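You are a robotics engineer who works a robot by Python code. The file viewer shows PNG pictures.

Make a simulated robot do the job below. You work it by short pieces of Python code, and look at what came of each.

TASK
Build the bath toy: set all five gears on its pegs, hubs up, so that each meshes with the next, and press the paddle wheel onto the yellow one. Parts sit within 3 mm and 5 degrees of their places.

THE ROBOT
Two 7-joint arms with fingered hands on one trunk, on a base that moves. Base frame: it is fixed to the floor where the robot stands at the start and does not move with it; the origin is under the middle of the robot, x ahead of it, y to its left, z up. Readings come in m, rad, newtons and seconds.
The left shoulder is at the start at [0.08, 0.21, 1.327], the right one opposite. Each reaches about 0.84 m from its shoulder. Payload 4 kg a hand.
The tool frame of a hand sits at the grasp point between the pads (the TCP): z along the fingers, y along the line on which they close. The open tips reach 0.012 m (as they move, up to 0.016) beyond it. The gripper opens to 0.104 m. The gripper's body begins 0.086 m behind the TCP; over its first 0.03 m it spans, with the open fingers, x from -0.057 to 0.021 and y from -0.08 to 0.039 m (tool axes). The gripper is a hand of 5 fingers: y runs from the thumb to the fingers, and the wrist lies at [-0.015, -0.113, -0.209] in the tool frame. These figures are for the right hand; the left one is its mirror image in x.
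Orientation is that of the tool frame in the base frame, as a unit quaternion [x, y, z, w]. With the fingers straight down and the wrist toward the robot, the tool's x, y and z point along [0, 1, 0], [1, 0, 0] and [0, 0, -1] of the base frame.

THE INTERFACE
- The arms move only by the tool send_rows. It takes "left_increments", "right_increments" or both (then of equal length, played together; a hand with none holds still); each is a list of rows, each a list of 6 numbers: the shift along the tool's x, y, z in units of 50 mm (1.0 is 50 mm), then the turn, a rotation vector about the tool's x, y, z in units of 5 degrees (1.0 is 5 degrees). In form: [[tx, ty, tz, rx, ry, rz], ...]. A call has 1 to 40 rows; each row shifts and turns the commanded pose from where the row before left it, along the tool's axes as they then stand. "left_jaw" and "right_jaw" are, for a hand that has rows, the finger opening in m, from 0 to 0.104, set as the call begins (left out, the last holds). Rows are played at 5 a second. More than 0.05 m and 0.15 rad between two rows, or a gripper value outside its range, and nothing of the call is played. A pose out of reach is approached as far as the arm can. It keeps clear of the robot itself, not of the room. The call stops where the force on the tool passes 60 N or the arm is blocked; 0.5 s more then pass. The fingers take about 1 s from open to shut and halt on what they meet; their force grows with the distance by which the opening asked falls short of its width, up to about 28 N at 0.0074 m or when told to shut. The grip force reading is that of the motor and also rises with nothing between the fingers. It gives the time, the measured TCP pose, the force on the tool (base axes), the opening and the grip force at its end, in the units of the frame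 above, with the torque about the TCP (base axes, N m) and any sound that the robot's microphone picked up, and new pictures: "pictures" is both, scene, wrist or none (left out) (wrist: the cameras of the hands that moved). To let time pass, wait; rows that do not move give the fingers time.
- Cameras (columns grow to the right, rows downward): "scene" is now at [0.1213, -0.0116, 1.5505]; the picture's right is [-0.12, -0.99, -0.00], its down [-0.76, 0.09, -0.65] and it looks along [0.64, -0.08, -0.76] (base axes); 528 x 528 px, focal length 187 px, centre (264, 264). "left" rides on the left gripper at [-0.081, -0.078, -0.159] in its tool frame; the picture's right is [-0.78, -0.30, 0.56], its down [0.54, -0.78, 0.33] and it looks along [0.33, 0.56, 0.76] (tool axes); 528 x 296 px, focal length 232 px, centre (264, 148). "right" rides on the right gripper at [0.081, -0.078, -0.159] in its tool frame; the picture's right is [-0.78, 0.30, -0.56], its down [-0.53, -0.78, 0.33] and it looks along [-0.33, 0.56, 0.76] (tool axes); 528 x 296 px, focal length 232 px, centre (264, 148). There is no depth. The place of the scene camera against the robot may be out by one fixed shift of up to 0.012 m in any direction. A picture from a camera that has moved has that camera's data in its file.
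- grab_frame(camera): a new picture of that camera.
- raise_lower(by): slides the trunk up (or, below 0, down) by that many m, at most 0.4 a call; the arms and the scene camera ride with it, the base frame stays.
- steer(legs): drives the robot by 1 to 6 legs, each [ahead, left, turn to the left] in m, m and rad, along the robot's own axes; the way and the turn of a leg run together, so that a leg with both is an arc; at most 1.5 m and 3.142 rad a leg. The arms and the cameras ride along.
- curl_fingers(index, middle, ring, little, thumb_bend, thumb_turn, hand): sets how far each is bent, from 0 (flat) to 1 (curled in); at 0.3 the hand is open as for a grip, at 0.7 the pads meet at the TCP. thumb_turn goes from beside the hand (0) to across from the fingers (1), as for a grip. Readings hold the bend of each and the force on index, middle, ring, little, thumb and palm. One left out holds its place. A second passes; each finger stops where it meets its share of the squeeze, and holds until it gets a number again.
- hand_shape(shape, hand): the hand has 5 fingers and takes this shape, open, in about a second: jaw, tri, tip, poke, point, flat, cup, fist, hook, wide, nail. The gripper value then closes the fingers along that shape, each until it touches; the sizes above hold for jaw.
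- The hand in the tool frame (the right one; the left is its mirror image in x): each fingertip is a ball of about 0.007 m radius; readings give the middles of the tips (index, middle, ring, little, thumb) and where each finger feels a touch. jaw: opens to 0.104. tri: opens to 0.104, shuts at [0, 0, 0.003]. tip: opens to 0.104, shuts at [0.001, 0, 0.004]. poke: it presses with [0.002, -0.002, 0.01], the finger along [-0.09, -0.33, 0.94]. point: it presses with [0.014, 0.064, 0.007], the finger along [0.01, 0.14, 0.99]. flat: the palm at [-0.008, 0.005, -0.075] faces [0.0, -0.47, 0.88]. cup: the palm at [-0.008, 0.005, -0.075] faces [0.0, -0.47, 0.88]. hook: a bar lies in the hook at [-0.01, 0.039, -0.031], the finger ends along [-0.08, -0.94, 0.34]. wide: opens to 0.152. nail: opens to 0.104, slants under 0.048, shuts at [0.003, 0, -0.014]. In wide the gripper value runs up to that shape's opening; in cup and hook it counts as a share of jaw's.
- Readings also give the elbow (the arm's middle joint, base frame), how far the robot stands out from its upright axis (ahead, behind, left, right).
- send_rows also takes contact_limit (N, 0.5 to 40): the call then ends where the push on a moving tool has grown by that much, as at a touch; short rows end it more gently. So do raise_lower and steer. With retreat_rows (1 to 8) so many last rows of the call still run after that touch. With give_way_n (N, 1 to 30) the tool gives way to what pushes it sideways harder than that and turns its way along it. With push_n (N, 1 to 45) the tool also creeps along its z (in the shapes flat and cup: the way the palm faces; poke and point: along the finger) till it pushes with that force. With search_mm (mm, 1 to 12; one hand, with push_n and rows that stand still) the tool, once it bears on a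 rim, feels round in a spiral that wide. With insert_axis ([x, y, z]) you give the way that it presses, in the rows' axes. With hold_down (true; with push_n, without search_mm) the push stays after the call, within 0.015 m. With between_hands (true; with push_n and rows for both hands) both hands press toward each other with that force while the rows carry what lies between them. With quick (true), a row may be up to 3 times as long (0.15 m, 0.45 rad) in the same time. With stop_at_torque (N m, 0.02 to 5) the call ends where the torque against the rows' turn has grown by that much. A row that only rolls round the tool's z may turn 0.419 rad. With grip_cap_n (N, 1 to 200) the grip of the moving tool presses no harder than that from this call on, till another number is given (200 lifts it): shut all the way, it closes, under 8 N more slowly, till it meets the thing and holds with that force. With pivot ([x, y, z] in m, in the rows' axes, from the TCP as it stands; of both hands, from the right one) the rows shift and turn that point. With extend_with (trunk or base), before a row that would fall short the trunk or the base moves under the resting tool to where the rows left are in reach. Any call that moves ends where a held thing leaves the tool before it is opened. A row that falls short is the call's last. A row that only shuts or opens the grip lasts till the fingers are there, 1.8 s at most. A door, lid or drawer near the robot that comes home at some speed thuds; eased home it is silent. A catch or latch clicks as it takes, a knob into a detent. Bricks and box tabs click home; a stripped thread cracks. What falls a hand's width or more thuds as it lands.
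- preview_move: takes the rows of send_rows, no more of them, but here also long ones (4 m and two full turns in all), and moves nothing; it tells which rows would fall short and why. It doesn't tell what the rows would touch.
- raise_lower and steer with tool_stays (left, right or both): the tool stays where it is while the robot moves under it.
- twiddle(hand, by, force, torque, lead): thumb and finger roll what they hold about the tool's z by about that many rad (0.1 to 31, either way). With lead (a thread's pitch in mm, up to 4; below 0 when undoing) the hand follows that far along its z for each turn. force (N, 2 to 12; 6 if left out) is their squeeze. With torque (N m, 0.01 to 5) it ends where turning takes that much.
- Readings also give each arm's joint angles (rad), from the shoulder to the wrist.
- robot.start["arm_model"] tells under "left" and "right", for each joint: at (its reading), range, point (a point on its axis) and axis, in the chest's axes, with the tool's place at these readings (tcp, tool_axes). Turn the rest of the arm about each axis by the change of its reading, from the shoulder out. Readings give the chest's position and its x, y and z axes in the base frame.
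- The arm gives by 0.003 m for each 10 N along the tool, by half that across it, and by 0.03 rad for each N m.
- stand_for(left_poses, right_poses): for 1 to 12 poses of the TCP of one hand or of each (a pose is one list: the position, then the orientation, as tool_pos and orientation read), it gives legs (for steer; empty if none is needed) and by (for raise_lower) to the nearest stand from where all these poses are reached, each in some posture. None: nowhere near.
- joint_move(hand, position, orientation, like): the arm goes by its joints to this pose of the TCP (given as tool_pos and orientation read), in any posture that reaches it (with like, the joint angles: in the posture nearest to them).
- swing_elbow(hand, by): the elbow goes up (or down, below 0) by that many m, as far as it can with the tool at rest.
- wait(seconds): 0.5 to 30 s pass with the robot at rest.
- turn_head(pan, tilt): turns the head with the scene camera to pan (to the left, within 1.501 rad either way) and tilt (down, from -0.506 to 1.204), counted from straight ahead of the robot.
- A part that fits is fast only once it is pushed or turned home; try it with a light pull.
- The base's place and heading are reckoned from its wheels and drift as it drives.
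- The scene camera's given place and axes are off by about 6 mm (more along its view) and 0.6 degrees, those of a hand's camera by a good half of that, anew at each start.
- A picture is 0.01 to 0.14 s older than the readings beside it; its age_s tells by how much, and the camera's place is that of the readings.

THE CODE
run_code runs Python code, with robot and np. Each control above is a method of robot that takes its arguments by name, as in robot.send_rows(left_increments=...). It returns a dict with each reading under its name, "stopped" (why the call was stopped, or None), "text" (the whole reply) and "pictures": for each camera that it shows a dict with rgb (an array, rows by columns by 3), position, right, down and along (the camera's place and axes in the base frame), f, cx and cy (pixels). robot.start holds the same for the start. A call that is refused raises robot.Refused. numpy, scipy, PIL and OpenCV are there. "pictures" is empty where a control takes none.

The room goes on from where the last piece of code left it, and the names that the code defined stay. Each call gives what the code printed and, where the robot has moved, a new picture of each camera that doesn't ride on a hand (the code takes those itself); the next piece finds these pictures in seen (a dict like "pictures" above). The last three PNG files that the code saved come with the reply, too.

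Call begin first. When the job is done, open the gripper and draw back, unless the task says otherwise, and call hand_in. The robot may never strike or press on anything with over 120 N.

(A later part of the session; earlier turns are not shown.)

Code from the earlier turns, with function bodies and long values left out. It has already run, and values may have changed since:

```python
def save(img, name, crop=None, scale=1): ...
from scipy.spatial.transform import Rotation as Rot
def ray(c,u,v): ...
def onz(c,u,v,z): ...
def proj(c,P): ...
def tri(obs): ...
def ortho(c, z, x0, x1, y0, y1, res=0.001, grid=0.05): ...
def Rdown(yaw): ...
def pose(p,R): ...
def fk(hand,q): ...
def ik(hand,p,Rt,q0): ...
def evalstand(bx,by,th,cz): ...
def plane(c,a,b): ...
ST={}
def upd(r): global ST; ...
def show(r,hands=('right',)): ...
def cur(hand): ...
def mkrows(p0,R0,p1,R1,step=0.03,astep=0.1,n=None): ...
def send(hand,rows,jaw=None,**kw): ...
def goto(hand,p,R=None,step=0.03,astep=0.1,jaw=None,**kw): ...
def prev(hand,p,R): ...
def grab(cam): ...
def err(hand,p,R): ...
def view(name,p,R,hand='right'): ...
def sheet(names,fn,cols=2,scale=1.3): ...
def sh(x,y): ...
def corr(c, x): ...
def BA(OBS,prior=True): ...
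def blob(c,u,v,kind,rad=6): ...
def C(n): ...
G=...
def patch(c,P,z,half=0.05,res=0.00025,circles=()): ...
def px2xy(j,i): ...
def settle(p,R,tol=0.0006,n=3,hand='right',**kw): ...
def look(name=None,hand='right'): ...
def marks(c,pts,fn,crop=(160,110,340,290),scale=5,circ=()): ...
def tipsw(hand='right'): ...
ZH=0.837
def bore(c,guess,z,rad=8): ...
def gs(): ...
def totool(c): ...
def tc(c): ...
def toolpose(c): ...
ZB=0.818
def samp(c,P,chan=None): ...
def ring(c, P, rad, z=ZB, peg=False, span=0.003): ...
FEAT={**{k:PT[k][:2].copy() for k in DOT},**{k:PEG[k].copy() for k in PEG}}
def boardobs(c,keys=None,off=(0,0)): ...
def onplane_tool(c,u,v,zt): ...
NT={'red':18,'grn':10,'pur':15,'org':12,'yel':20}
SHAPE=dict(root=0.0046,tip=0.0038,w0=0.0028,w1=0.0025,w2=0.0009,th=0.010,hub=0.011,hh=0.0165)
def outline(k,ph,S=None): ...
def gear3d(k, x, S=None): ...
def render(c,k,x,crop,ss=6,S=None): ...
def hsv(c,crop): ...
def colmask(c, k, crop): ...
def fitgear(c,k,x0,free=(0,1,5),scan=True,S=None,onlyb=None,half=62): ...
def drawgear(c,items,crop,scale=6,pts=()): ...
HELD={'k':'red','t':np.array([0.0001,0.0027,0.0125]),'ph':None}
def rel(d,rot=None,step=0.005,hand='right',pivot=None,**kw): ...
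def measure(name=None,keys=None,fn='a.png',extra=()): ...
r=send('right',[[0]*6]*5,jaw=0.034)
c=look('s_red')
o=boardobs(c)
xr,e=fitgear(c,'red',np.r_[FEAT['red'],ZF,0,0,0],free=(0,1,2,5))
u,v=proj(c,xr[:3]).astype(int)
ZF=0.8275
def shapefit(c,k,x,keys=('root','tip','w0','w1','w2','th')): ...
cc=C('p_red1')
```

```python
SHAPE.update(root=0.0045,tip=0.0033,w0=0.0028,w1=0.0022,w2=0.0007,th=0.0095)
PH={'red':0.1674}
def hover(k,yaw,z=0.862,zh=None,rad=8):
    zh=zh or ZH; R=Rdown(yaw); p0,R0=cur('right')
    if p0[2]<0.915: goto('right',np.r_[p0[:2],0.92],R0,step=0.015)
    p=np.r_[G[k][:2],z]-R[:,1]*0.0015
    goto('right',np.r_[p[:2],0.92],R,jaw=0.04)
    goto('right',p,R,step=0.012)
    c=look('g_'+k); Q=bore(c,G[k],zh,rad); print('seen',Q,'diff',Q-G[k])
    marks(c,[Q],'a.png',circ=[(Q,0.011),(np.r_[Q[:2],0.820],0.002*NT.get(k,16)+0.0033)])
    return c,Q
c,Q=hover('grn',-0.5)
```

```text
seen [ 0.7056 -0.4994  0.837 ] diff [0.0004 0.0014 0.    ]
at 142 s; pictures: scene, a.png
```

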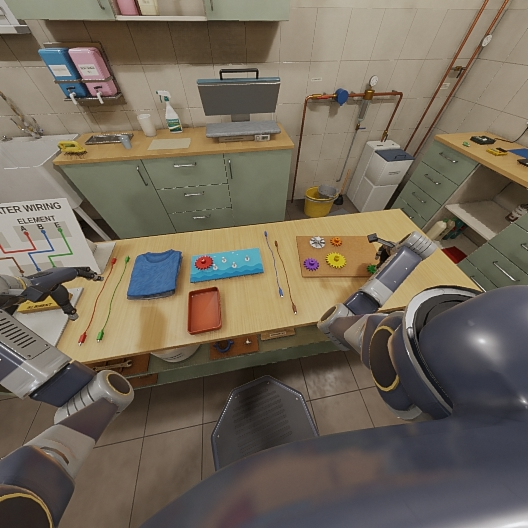

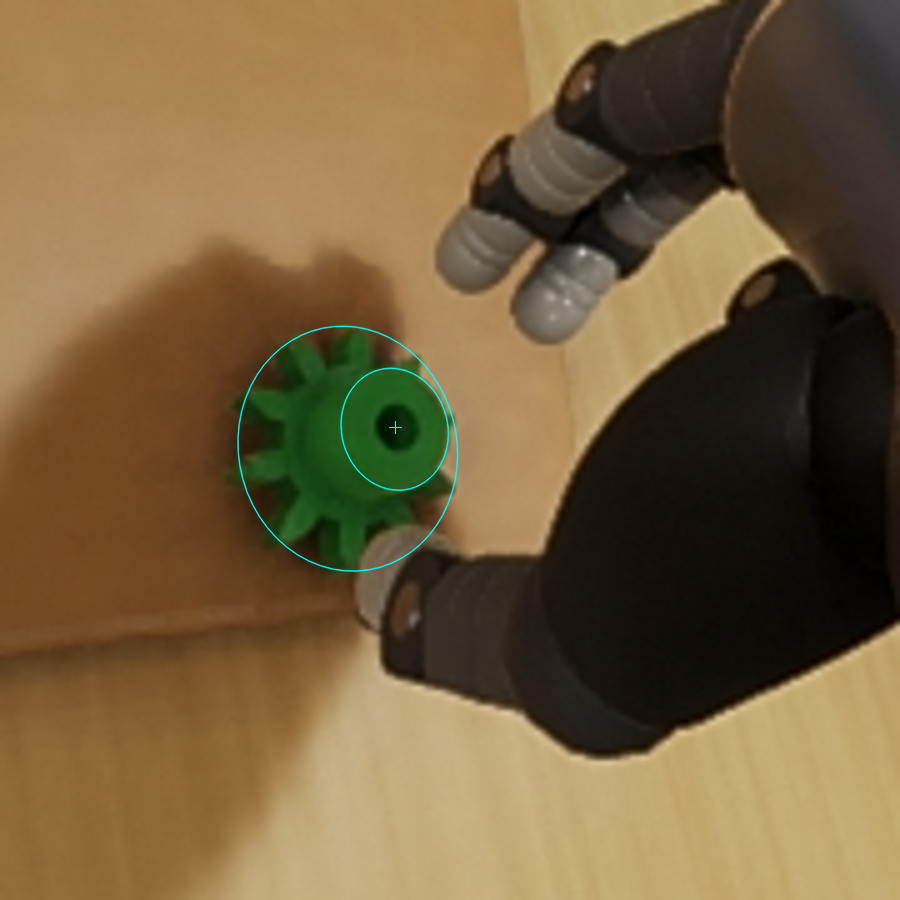

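```python
def down_and_center(k,Q,z=0.8335,zh=None,det=None):
    zh=zh or ZH; p0,R=cur('right'); R=Rdown(np.arctan2(R[1,1],R[0,1]))
    r=goto('right',np.r_[Q[:2],z]-R[:,1]*0.0015,R,step=0.005,contact_limit=3)
    for i in range(3):
        c=look(); Q=(det or bore)(c,Q,zh); pt,Rt=toolpose(c); t=Rt.T@(Q-pt); print('hub in tool',t,'z',pt[2],ST['right_tool_pos'])
        if np.hypot(t[0]-0.0003,t[1]-0.0015)<0.0011 and abs(pt[2]-z)<0.001: break
        d=Rt@np.array([t[0]-0.0003,t[1]-0.0015,0]); rel([d[0],d[1],z-pt[2]],contact_limit=3)
    return c,Q
def close(steps=(0.021,0.016,0.0128)):
    for w in steps:
        send('right',[[0]*6]*5,jaw=w); gs()
    upd(robot.wait(seconds=1.0)); gs()
    t=ST['right_fingertips']; f=ST['right_finger forces']
    return abs(t[0][1]-t[1][1])<0.003 and min(f[0],f[1],f[4])>2
def lift(k,zface=0.820):
    cA=look('hA_'+k); pA,RA=toolpose(cA); print('pick pose',pA,'axis',RA.T@[0,0,-1])
    rel([0,0,0.02],step=0.004); rel([0,0,0.07],step=0.012); gs()
    cB=look('hB_'+k); cr=(190,130,320,260)
    a=marks(cA,[],None,crop=cr); b=marks(cB,[],None,crop=cr); save(np.hstack([a,b]),'a.png')
    HELD.update(k=k,t=np.array([0,0.0025,pA[2]-zface]),RA=RA); print(HELD['t'])
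c,Q=down_and_center('grn',Q)
ok=close(); print(ok)
if ok: lift('grn')
```

```text
hub in tool [ 0.001   0.0008 -0.0036] z 0.8333504817911355 [0.7049, -0.5, 0.8328]
w 0.0215 gf 0.0 ff [0.0, 0.0, 0.1, 0.0, 0.0, 0.1] tips [[0.0079, 0.0168, 0.0041], [-0.0088, 0.0176, 0.0036], [0.0001, -0.0193, 0.0029]]
w 0.0174 gf 5.8 ff [2.3, 2.8, 0.0, 0.1, 3.7, 0.0] tips [[0.0085, 0.0152, 0.003], [-0.0086, 0.0132, 0.0028], [0.0002, -0.0138, 0.0013]]
w 0.0144 gf 7.2 ff [4.3, 4.5, 0.1, 0.1, 7.6, 0.1] tips [[0.0094, 0.0146, 0.0044], [-0.009, 0.0143, 0.0038], [0.0002, -0.0141, 0.0033]]
w 0.0157 gf 12.6 ff [7.2, 7.2, 0.0, 0.0, 11.5, 0.0] tips [[0.0094, 0.0146, 0.0044], [-0.0093, 0.0139, 0.003], [0.0001, -0.0133, 0.0022]]
True
pick pose [ 0.7043 -0.4997  0.8336] axis [ 0.0018 -0.0041  1.    ]
w 0.0163 gf 12.9 ff [6.1, 6.4, 0.1, 0.1, 10.4, 0.0] tips [[0.0095, 0.0138, 0.0027], [-0.0093, 0.0141, 0.0035], [-0.0005, -0.014, 0.002]]
[0.     0.0025 0.0136]
at 155 s; pictures: scene, a.png
```

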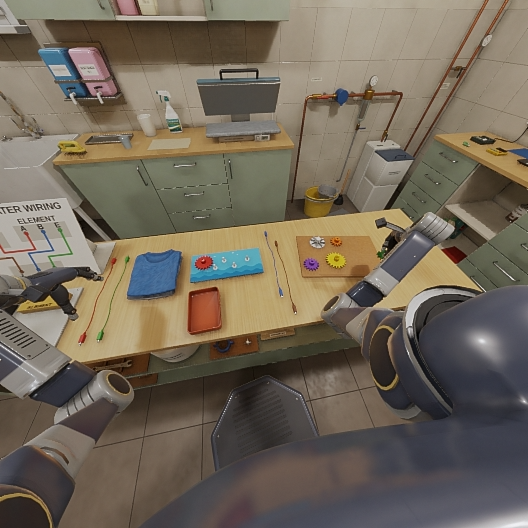

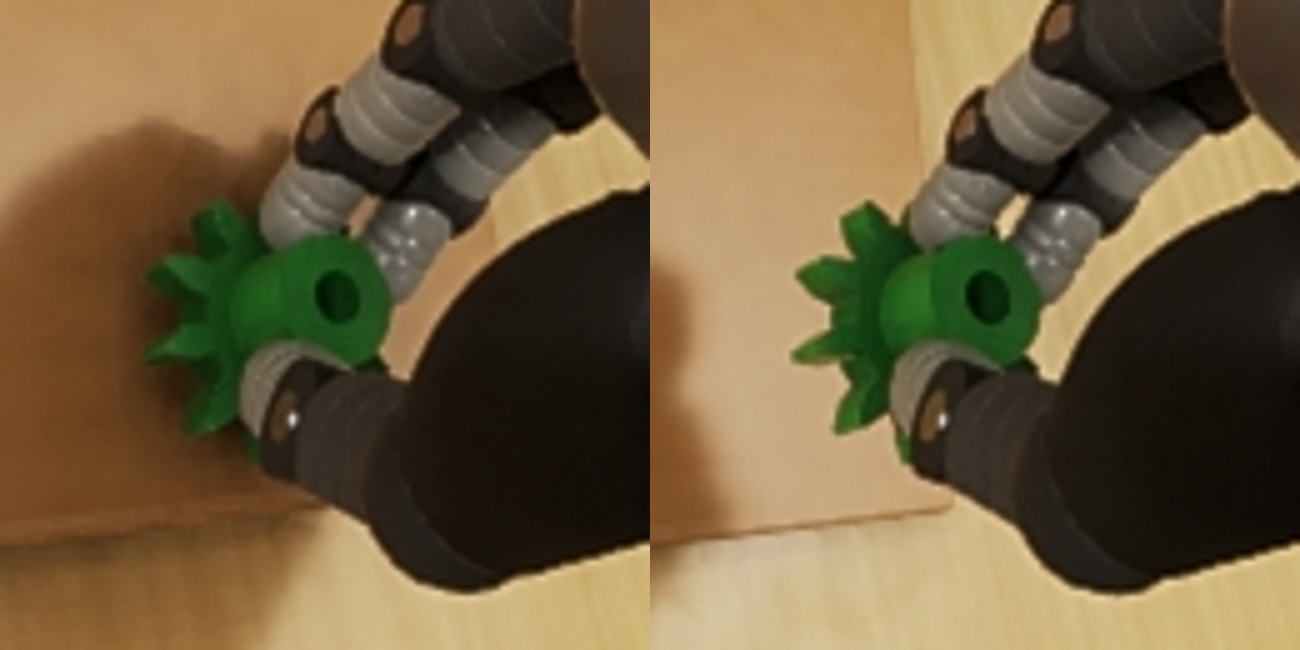

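```python
def carry(k,yaw,z=0.888):
    p0,R0=cur('right'); R=Rdown(yaw); tgt=FEAT[k]-(R@HELD['t'])[:2]
    goto('right',np.r_[p0[:2],0.93],R0,step=0.015)
    goto('right',np.r_[tgt,0.93],R,step=0.025); gs()
    goto('right',np.r_[tgt,z],R,step=0.012); gs()
def meshturn(k,phk,j,phj):
    th=np.arctan2(*(FEAT[k]-FEAT[j])[::-1])
    s=NT[j]*(th-phj)+NT[k]*(th+np.pi-phk)-np.pi
    return ((s+np.pi)%(2*np.pi)-np.pi)/NT[k]
def fitplaced(c,j,off):
    x,e=fitgear(c,j,np.r_[FEAT[j]+off,ZF,0,0,PH.get(j,0)]); print(' placed',j,x,'offset mm',(x[:2]-FEAT[j]-off)*1e3,'res %.1f'%e); return x
carry('grn',0.6)
c,x,d,off=measure('p_grn1',fn=None)
xr=fitplaced(c,'red',off)
print('turn',meshturn('grn',x[5],'red',xr[5]))
save(drawgear(c,[('grn',x),('red',xr)],(130,110,330,296),5),'a.png')
```

```text
w 0.0163 gf 13.1 ff [6.6, 6.5, 0.0, 0.1, 10.2, 0.0] tips [[0.0095, 0.0138, 0.0027], [-0.0093, 0.0141, 0.0035], [-0.0005, -0.014, 0.002]]
w 0.0163 gf 12.9 ff [6.6, 6.5, 0.1, 0.1, 10.1, 0.1] tips [[0.0095, 0.0138, 0.0027], [-0.0093, 0.0141, 0.0035], [-0.0005, -0.014, 0.002]]
gear [0.716  0.1607 0.8753 0.     0.     0.3727] res 50.8 in tool [0.001  0.0022 0.0136] | board {'grn': [-0.9, 0.7], 'org': [-0.2, 0.3], 'yel': [0.4, 0.1]}
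  need mm [ 0.9858 -0.2706] bottom z 0.8653 tool tilt [-0.0033  0.0003  0.    ]
 placed red [0.7405 0.2114 0.8275 0.     0.     0.1629] offset mm [-0.8145  0.7946] res 26.2
turn 0.2676803355911147
at 164 s; pictures: scene, a.png
```

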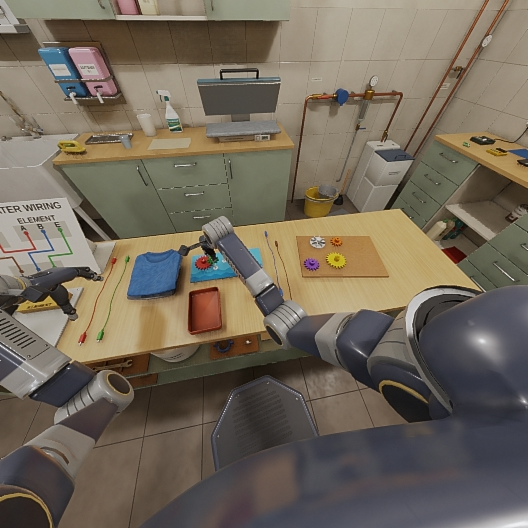

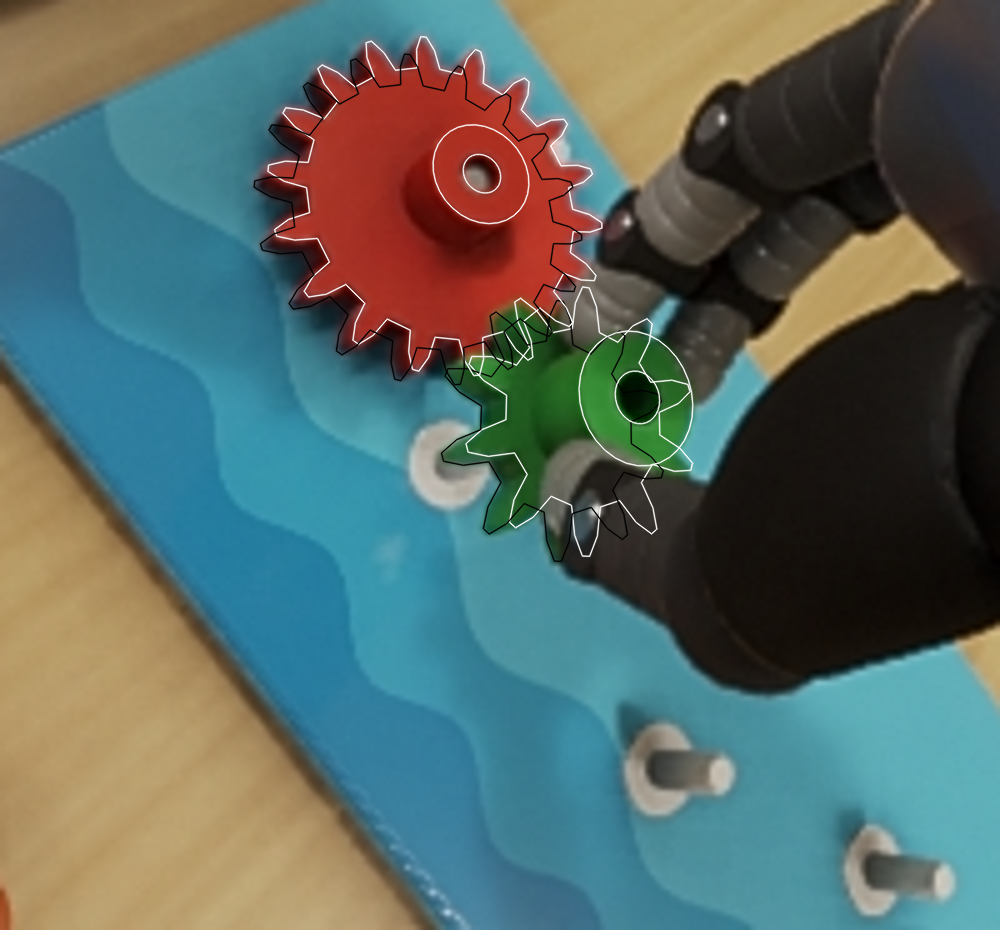

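```python
PLACED=['red']
def boardfit(c,hide=()):
    o=boardobs(c,[j for j in FEAT if j not in PLACED and j not in hide]); off=np.mean([o[j]-FEAT[j] for j in o],0) if o else np.zeros(2)
    xs={}
    for j in PLACED:
        u,v=proj(c,np.r_[FEAT[j],ZF])
        if not(20<u<500 and 15<v<280): continue
        try: x,e=fitgear(c,j,np.r_[FEAT[j]+off,ZF,0,0,PH.get(j,0)])
        except Exception as ex: continue
        xs[j]=x
        if np.linalg.norm(x[:2]-FEAT[j]-off)<0.003: o[j]=x[:2]
    cen=np.array([0.74,0.12]); A=[];b=[]
    for j in o:
        q=FEAT[j]-cen; w=0.6 if j in PLACED else 1
        A+=[w*np.array([1,0,-q[1],q[0]]),w*np.array([0,1,q[0],q[1]])]; b+=list(w*(o[j]-FEAT[j]))
    A+=[[0,0,0.03,0],[0,0,0,0.06],[1e-3,0,0,0],[0,1e-3,0,0]]; b+=[0,0,0,0]
    s=np.linalg.lstsq(np.array(A,float),np.array(b),rcond=None)[0]
    F={j:FEAT[j]+s[:2]+s[2]*np.array([-(FEAT[j]-cen)[1],(FEAT[j]-cen)[0]])+s[3]*(FEAT[j]-cen) for j in FEAT}
    print(' board shift mm',s[:2]*1e3,'rot %.4f scale %.4f'%(s[2],s[3]),'resid',{j:np.round((o[j]-F[j])*1e3,1).tolist() for j in o})
    return F,xs
def measure(name=None,nb=None,fn='a.png'):
    k=HELD['k']; c=look(name); pt,Rt=toolpose(c); yaw=np.arctan2(Rt[1,1],Rt[0,1])
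    x0=np.r_[pt+Rt@HELD['t'],0,0,(HELD.get('ph') or 0)+yaw]
    x,e=fitgear(c,k,x0,scan=HELD.get('ph') is None); F,xs=boardfit(c,hide=(k,) if x[2]<0.87 else ())
    d=F[k]-x[:2]
    print(' gear',x,'res %.1f'%e,'in tool',Rt.T@(x[:3]-pt),'phase in tool %.3f'%(x[5]-yaw),'yaw %.3f'%yaw)
    turn=0
    if nb:
        phj=xs[nb][5] if nb in xs else PH[nb]; turn=meshturn(k,x[5],nb,phj); print(' neighbour phase %.3f'%phj)
    print(' need mm',d*1e3,'turn %.3f'%turn,'bottom z %.4f'%(x[2]-0.0095),'tilt',Rot.from_matrix(Rt@Rdown(yaw).T).as_rotvec()[:2],'F',ST['right_mean force'])
    if fn: save(drawgear(c,[(k,x)]+list(xs.items()),(130,100,330,296),5,pts=[np.r_[F[j],ZB] for j in F]),fn)
    return dict(c=c,x=x,d=d,turn=turn,F=F,xs=xs,yaw=yaw,t=Rt.T@(x[:3]-pt))
HELD['ph']=x[5]-0.6
m=measure(nb='red',fn=None)
rel([m['d'][0],m['d'][1],0],rot=[0,0,m['turn']],pivot=m['t'])
m=measure(nb='red',fn=None)
rel([m['d'][0],m['d'][1],0.8445-(m['x'][2]-0.0095)],rot=[0,0,m['turn']],pivot=m['t'],contact_limit=3)
m=measure(nb='red')
```

```text
board shift mm [-0.3918  0.6144] rot 0.0065 scale 0.0055 resid {'grn': [-0.1, 0.1], 'org': [-0.0, 0.0], 'yel': [0.1, -0.1], 'red': [-0.0, 0.1]}
 gear [0.7161 0.1607 0.8753 0.     0.     0.3757] res 46.8 in tool [0.001  0.0023 0.0136] phase in tool -0.229 yaw 0.605
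 neighbour phase 0.163
 need mm [0.3443 0.0347] turn 0.264 bottom z 0.8658 tilt [-0.0034  0.0004] F [0.09, 0.16, 0.01]
 board shift mm [-0.7767  0.5681] rot 0.0056 scale -0.0010 resid {'d4': [-0.1, 0.1], 'grn': [-0.0, -0.1], 'org': [0.1, -0.1], 'red': [0.1, 0.1]}
 gear [0.7174 0.1602 0.8742 0.     0.     0.6361] res 35.1 in tool [0.001  0.0023 0.0136] phase in tool -0.230 yaw 0.866
 neighbour phase 0.161
 need mm [-1.1253  0.2253] turn 0.008 bottom z 0.8647 tilt [-0.0042  0.0031] F [0.17, -0.25, -0.14]
 board shift mm [-1.1231  1.886 ] rot 0.0042 scale -0.0001 resid {'d4': [-0.0, 0.1], 'org': [-0.0, -0.1], 'red': [0.0, 0.0]}
 gear [0.7158 0.1622 0.8548 0.     0.     0.6514] res 51.2 in tool [0.001  0.0025 0.0136] phase in tool -0.222 yaw 0.873
 neighbour phase 0.159
 need mm [ 0.0905 -0.4132] turn -0.004 bottom z 0.8453 tilt [-0.0057  0.0039] F [-0.13, -0.19, 0.18]
at 168 s; pictures: scene, a.png
```

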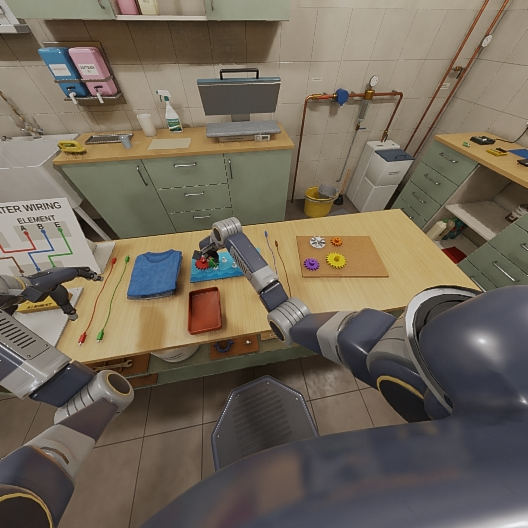

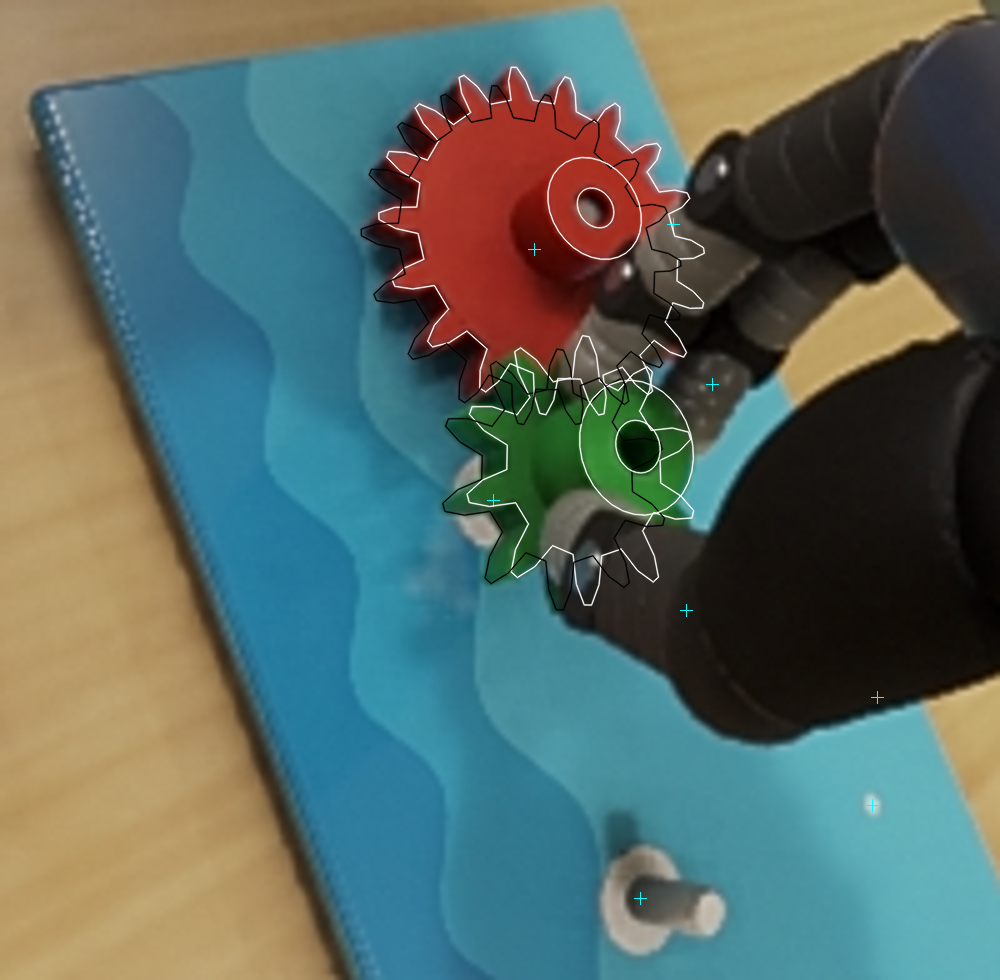

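```python
r=rel([m['d'][0],m['d'][1],-0.013],step=0.001,contact_limit=3); show(r)
m=measure(nb='red')
```

```text
STOPPED: stopped in row 11 (right hand): the force on the tool changed by as much as was asked; the commanded pose now lies on the row's line, as far along as the tool got
stopped: stopped in row 11 (right hand): the force on the tool changed by as much as was asked; the commanded pose now lies on the row's line, as far along as the tool got  t= 170.7
right pos [0.7146, 0.1586, 0.8621] q [0.341, 0.94, -0.003, -0.002] F [-1.1, -1.0, 0.4] T [-0.04, 0.01, -0.01] w 0.0152 gf 11.4 ff [5.6, 5.6, 0.0, 0.0, 8.1, 0.0]
right_touch [[0.0043, 0.0108, 0.003], [-0.0065, 0.0099, 0.005], None, None, [-0.0005, -0.0094, 0.0031]]
 board shift mm [-0.9096 -0.4096] rot 0.0054 scale 0.0004 resid {'d4': [-0.1, 0.1], 'org': [0.1, -0.2], 'red': [0.1, 0.2]}
 gear [0.7149 0.1593 0.8487 0.     0.     0.6674] res 49.9 in tool [0.0008 0.0019 0.0136] phase in tool -0.208 yaw 0.875
 neighbour phase 0.161
 need mm [1.1706 0.1766] turn -0.023 bottom z 0.8392 tilt [-0.0034  0.0044] F [0.16, 0.11, 0.36]
at 171 s; pictures: scene, a.png
```

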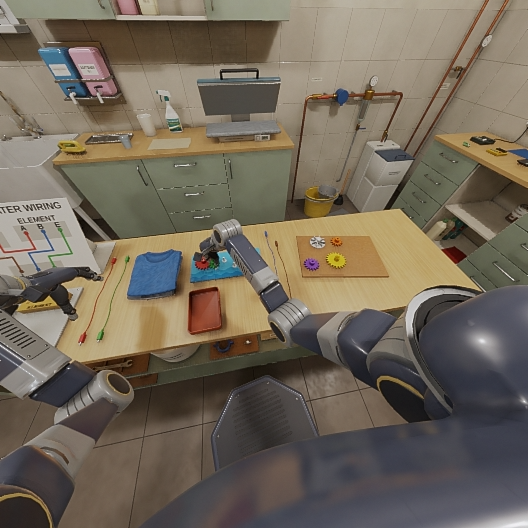

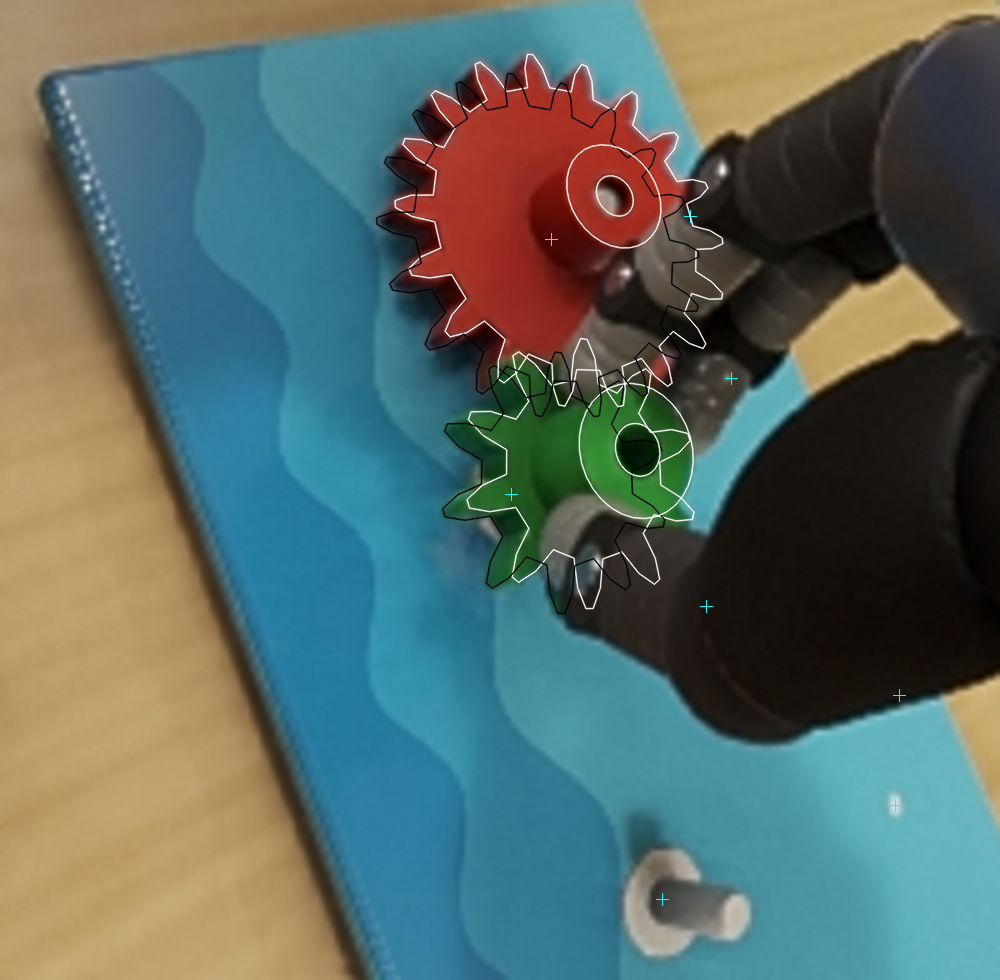

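```python
rel([m['d'][0],m['d'][1],0.002],step=0.001)
m=measure(nb='red',fn=None)
for i in range(2):
    if np.linalg.norm(m['d'])<0.0005: break
    rel([m['d'][0],m['d'][1],0],step=0.001); m=measure(nb='red',fn=None)
r=rel([m['d'][0],m['d'][1],-0.009],step=0.001,contact_limit=3); show(r)
m=measure(nb='red')
```

```text
board shift mm [-0.8119  1.0599] rot 0.0069 scale -0.0032 resid {'d4': [-0.1, 0.1], 'org': [0.1, -0.1], 'red': [0.0, -0.1]}
 gear [0.7171 0.1607 0.8492 0.     0.     0.6397] res 43.4 in tool [0.0009 0.0018 0.0136] phase in tool -0.235 yaw 0.875
 neighbour phase 0.160
 need mm [-0.9468  0.1609] turn 0.006 bottom z 0.8397 tilt [-0.0062  0.0049] F [0.09, -0.36, -0.15]
 board shift mm [-0.8144  1.1643] rot 0.0061 scale -0.0029 resid {'d4': [-0.1, 0.1], 'org': [0.1, -0.1], 'red': [0.0, -0.1]}
 gear [0.7168 0.1608 0.8494 0.     0.     0.6378] res 37.9 in tool [0.0009 0.0017 0.0136] phase in tool -0.237 yaw 0.875
 neighbour phase 0.159
 need mm [-0.6221  0.1528] turn 0.009 bottom z 0.8399 tilt [-0.0063  0.0049] F [0.13, -0.06, -0.27]
 board shift mm [-1.8614  1.0441] rot 0.0053 scale -0.0017 resid {'d4': [-0.1, 0.2], 'org': [0.1, -0.2], 'red': [0.1, 0.1]}
 gear [0.7143 0.1609 0.8499 0.     0.     0.6413] res 34.2 in tool [0.0009 0.0018 0.0136] phase in tool -0.233 yaw 0.875
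 neighbour phase 0.162
 need mm [ 0.8813 -0.0178] turn 0.001 bottom z 0.8404 tilt [-0.0051  0.006 ] F [-0.07, 0.08, -0.1]
STOPPED: stopped in row 6 (right hand): the force on the tool changed by as much as was asked; the commanded pose now lies on the row's line, as far along as the tool got
stopped: stopped in row 6 (right hand): the force on the tool changed by as much as was asked; the commanded pose now lies on the row's line, as far along as the tool got  t= 175.8
right pos [0.7143, 0.1586, 0.8615] q [0.341, 0.94, -0.003, -0.002] F [1.1, -0.2, 0.8] T [0.02, -0.01, -0.02] w 0.0153 gf 12.5 ff [5.7, 6.6, 0.1, 0.0, 9.1, 0.0]
right_touch [[0.0045, 0.0111, 0.0029], [-0.0065, 0.0108, 0.0054], None, None, [0.0002, -0.0079, 0.0036]]
 board shift mm [-0.6051  0.064 ] rot 0.0046 scale 0.0012 resid {'d4': [-0.1, 0.1], 'org': [0.0, -0.1], 'red': [0.0, 0.2]}
 gear [0.7168 0.1601 0.848  0.     0.     0.6668] res 50.5 in tool [0.0007 0.0024 0.0136] phase in tool -0.207 yaw 0.874
 neighbour phase 0.161
 need mm [-0.3683 -0.0115] turn -0.023 bottom z 0.8385 tilt [-0.0051  0.0046] F [-0.09, 0.04, 0.8]
at 176 s; pictures: scene, a.png
```

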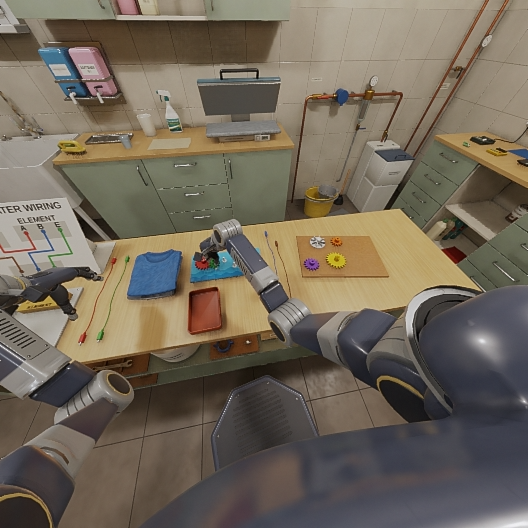

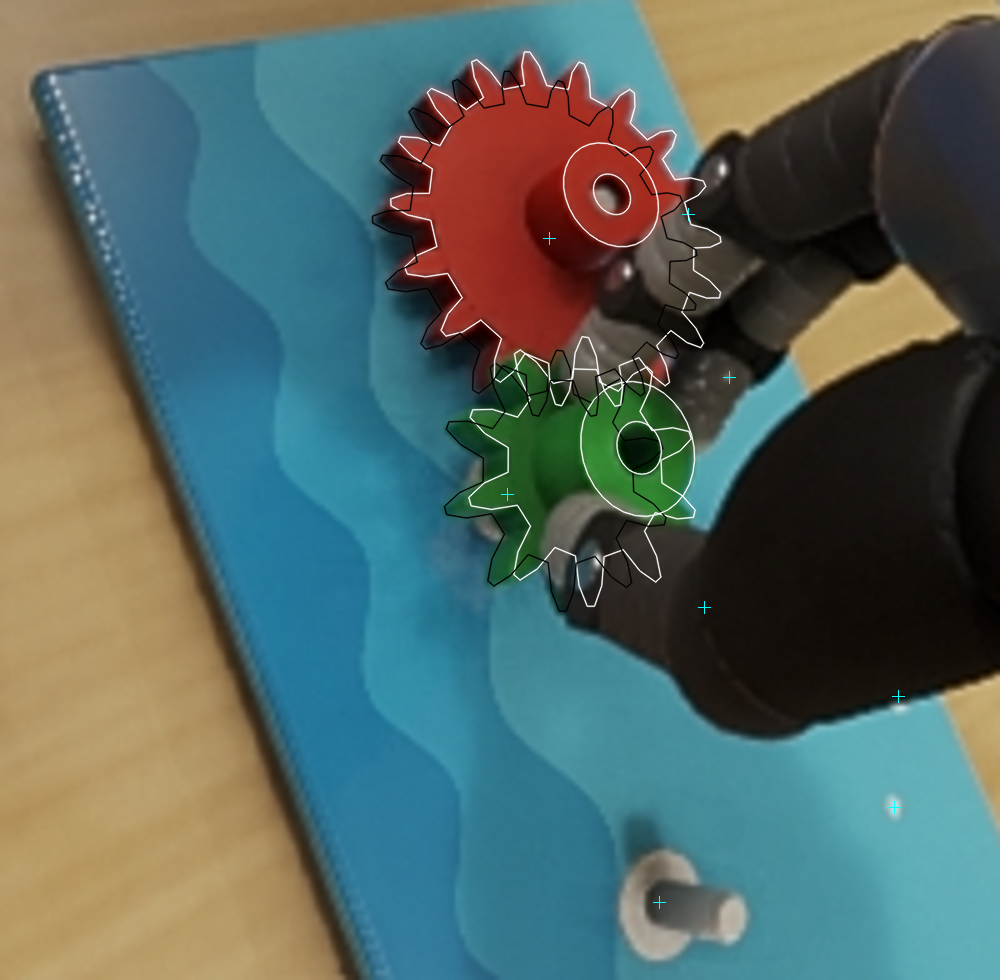

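```python
r=send('right',[[0]*6]*5,push_n=4); show(r); print(r.get('right_mean force')); print([l for l in r['text'].split('\n') if not l.startswith(('left','right','chest','head','robot','stands','trunk'))])
m=measure(nb='red')
```

```text
stopped: None  t= 177.7
right pos [0.7158, 0.1576, 0.856] q [0.341, 0.94, -0.003, -0.002] F [1.3, 1.0, -0.1] T [0.02, -0.05, 0.01] w 0.016 gf 12.0 ff [7.0, 7.7, 0.0, 0.0, 8.9, 0.1]
right_touch [[0.0039, 0.0108, 0.0034], [-0.0058, 0.0103, 0.0058], None, None, [-0.0003, -0.0072, 0.0025]]
[1.29, 0.35, 0.37]
['time: 177.7']
 board shift mm [-1.6039  0.2355] rot 0.0049 scale -0.0048 resid {'d4': [-0.1, 0.1], 'org': [0.1, -0.0], 'red': [-0.0, -0.3]}
 gear [0.7172 0.1605 0.8406 0.     0.     0.6638] res 53.3 in tool [0.0006 0.0025 0.0136] phase in tool -0.210 yaw 0.874
 neighbour phase 0.161
 need mm [-1.7051 -0.4911] turn -0.020 bottom z 0.8311 tilt [-0.0049  0.005 ] F [1.43, 0.42, 0.23]
at 178 s; pictures: scene, a.png
```

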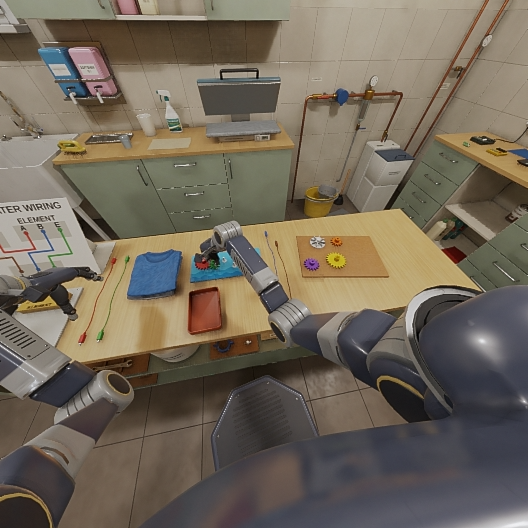

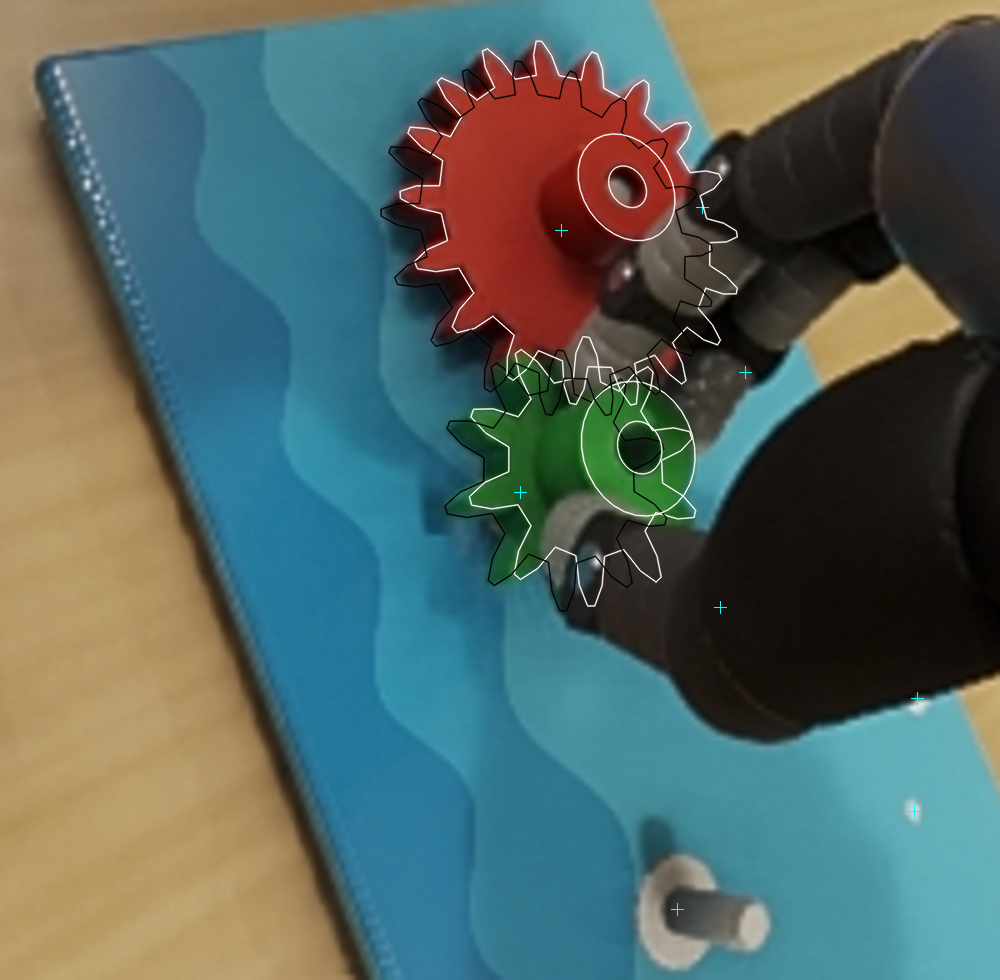

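```python
r=rel([0.0003,0,-0.016],step=0.001,contact_limit=3); show(r)
m=measure(nb='red')
```

```text
stopped: None  t= 182.0
right pos [0.7157, 0.1579, 0.8404] q [0.341, 0.94, -0.003, -0.002] F [0.9, 1.2, 1.3] T [0.0, -0.05, -0.01] w 0.016 gf 11.3 ff [6.9, 7.9, 0.0, 0.0, 8.9, 0.1]
right_touch [[0.0043, 0.0116, 0.0032], [-0.0055, 0.0114, 0.0051], None, None, [-0.0003, -0.0082, 0.0015]]
 board shift mm [-0.6778  0.1297] rot 0.0102 scale 0.0020 resid {'d2': [-0.4, 0.3], 'd3': [0.1, -0.1], 'd4': [-0.1, -0.1], 'org': [0.1, -0.1], 'red': [0.6, -0.1]}
 gear [0.7174 0.1602 0.8267 0.     0.     0.6519] res 58.3 in tool [0.0004 0.0023 0.0136] phase in tool -0.223 yaw 0.875
 neighbour phase 0.163
 need mm [-1.2855 -0.2242] turn -0.011 bottom z 0.8172 tilt [-0.0053  0.0046] F [1.67, 0.31, 0.24]
at 183 s; pictures: scene, a.png
```

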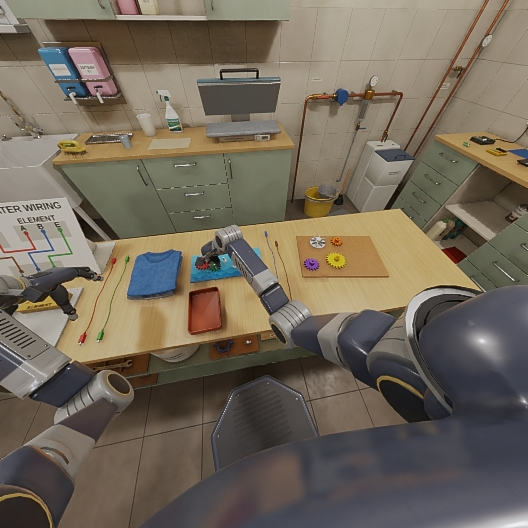

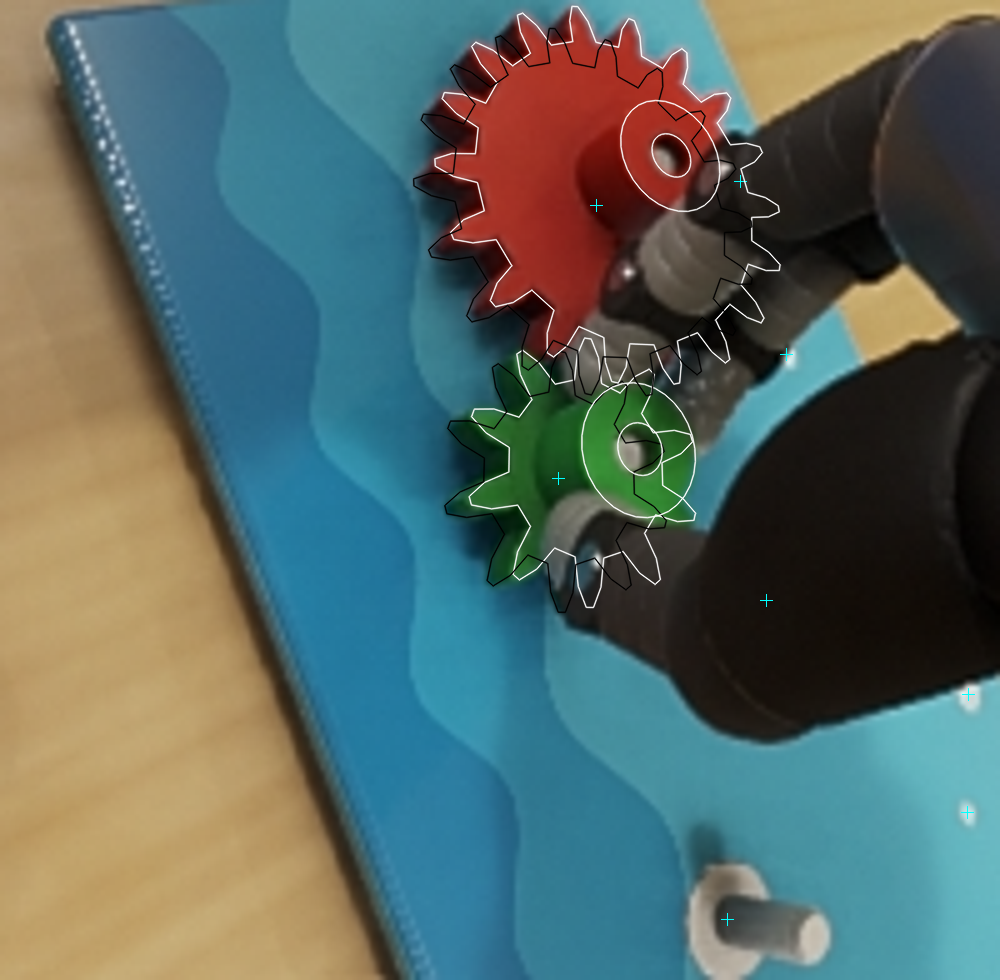

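```python
def seat_release(w=0.032):
    r=rel([0,0,-0.003],step=0.0007,contact_limit=2.5); show(r)
    r=send('right',[[0]*6]*5,jaw=w); gs()
    rel([0,0,0.05],step=0.008,contact_limit=5)
def overview(name,p=(0.77,0.10,0.92),yaw=0.75):
    goto('right',p,Rdown(yaw)); c=look(name); F,xs=boardfit(c)
    for j in xs: PH[j]=xs[j][5]; print(j,xs[j],np.round((xs[j][:2]-F[j])*1e3,1))
    for a,b in zip(PLACED,PLACED[1:]): print('mesh',a,b,'%.3f'%meshturn(b,PH[b],a,PH[a]))
    save(ortho(c,ZF,0.675,0.815,-0.025,0.26,0.00022,0.02),'a.png'); save(c,'b.png',scale=2.5)
    return c,F,xs
seat_release(); PLACED.append('grn'); PH['grn']=m['x'][5]
c,F,xs=overview('s_grn')
```

```text
STOPPED: stopped in row 4 (right hand): the force on the tool changed by as much as was asked; the commanded pose now lies on the row's line, as far along as the tool got
stopped: stopped in row 4 (right hand): the force on the tool changed by as much as was asked; the commanded pose now lies on the row's line, as far along as the tool got  t= 183.9
right pos [0.7158, 0.1578, 0.8403] q [0.341, 0.94, -0.003, -0.002] F [1.1, 0.4, 0.6] T [0.02, -0.02, -0.03] w 0.0152 gf 10.8 ff [5.6, 7.0, 0.1, 0.1, 8.4, 0.0]
right_touch [[0.0056, 0.0108, 0.003], [-0.0058, 0.0114, 0.0065], None, None, [0.0007, -0.0078, 0.0029]]
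w 0.0333 gf 0.0 ff [0.0, 0.1, 0.0, 0.1, 0.0, 0.1] tips [[0.0095, 0.0223, 0.0038], [-0.009, 0.023, 0.004], [-0.0001, -0.0239, 0.0029]]
 board shift mm [1.0187 0.5912] rot 0.0060 scale 0.0017 resid {'d2': [-0.0, -0.1], 'd3': [0.0, 0.1], 'd4': [-0.1, 0.1], 'pur': [-0.0, -0.1], 'org': [0.0, -0.1], 'yel': [0.1, -0.0], 'red': [0.1, 0.5], 'grn': [0.1, 0.0]}
red [0.7421 0.2115 0.8275 0.     0.     0.1691] [0.1 0.5]
grn [0.7181 0.1606 0.8275 0.     0.     0.7288] [0.1 0. ]
mesh red grn -0.099
at 190 s; pictures: scene, a.png, b.png
```

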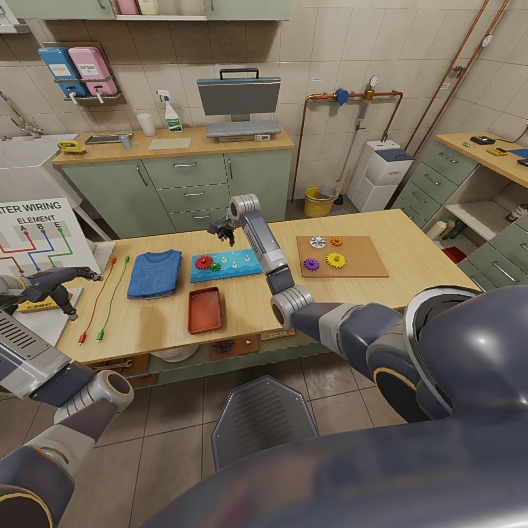

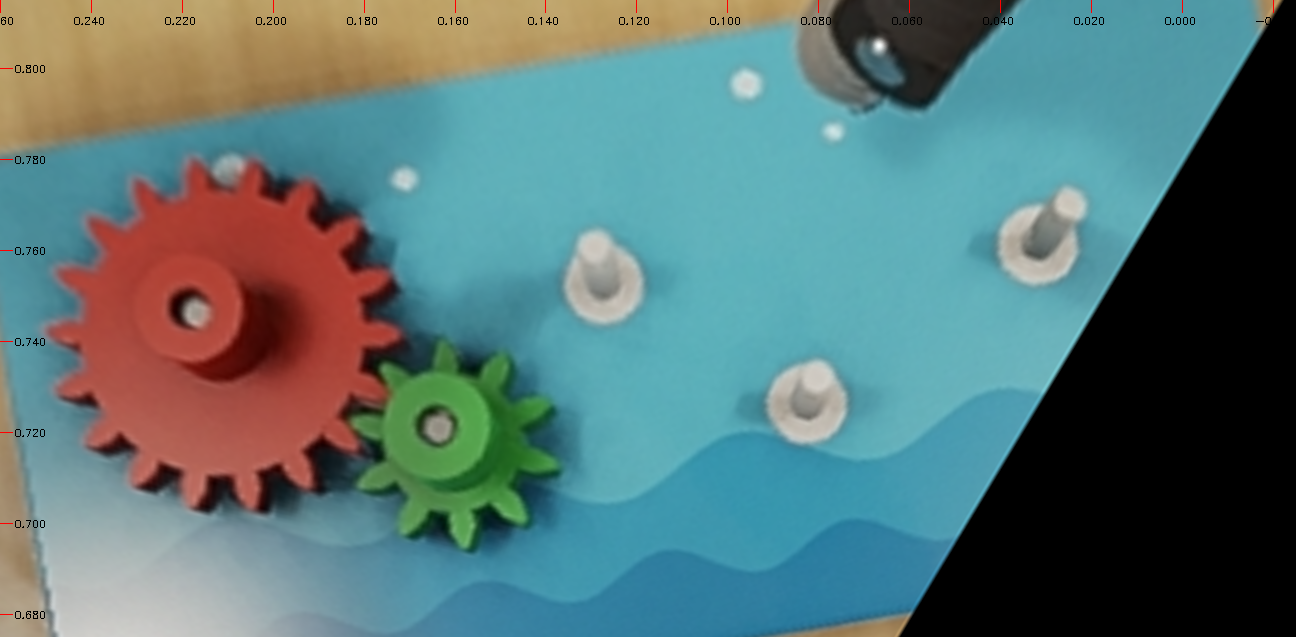

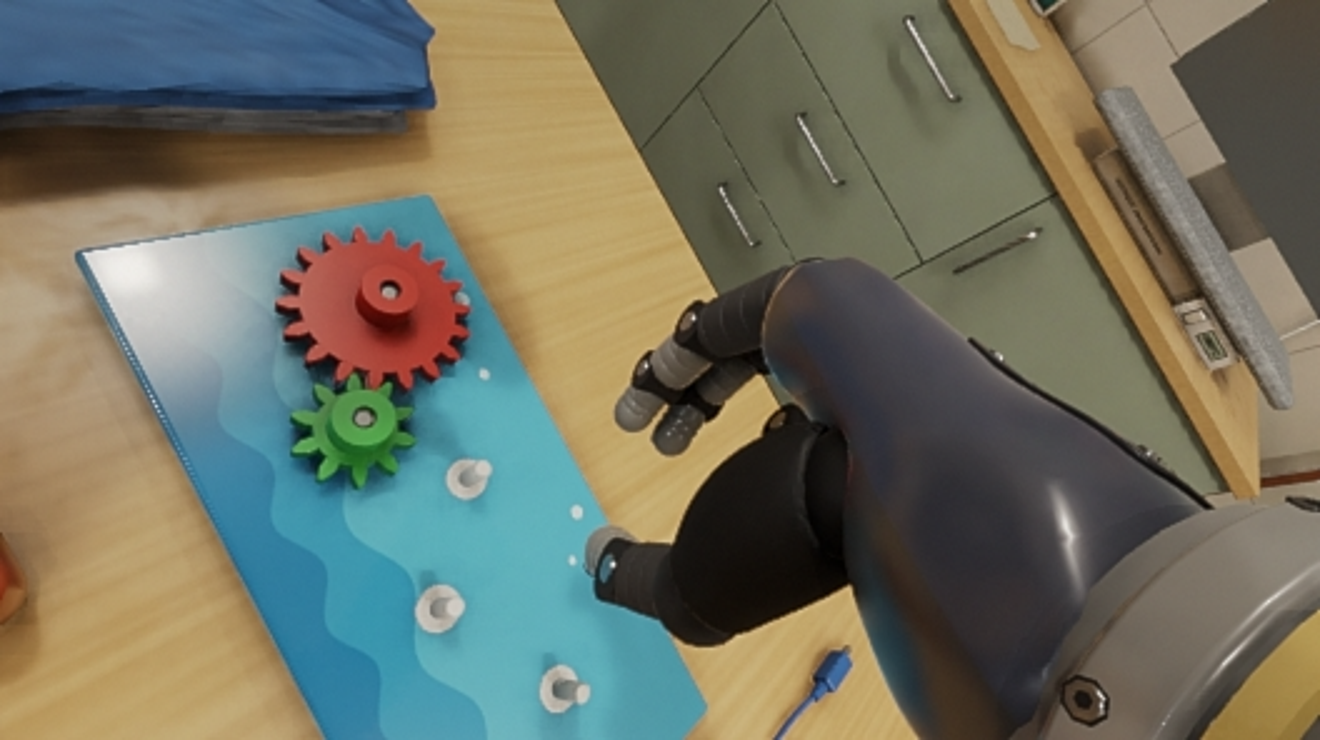

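```python
cen=np.array([0.74,0.12]); a=0.0062
FEAT={j:FEAT[j]+a*np.array([-(FEAT[j]-cen)[1],(FEAT[j]-cen)[0]])+np.array([-0.0003,0.0005]) for j in FEAT}
c,Q=hover('pur',0.0)
```

```text
seen [ 0.7349 -0.2461  0.837 ] diff [ 0.0005  0.0013 -0.    ]
at 196 s; pictures: scene, a.png
```

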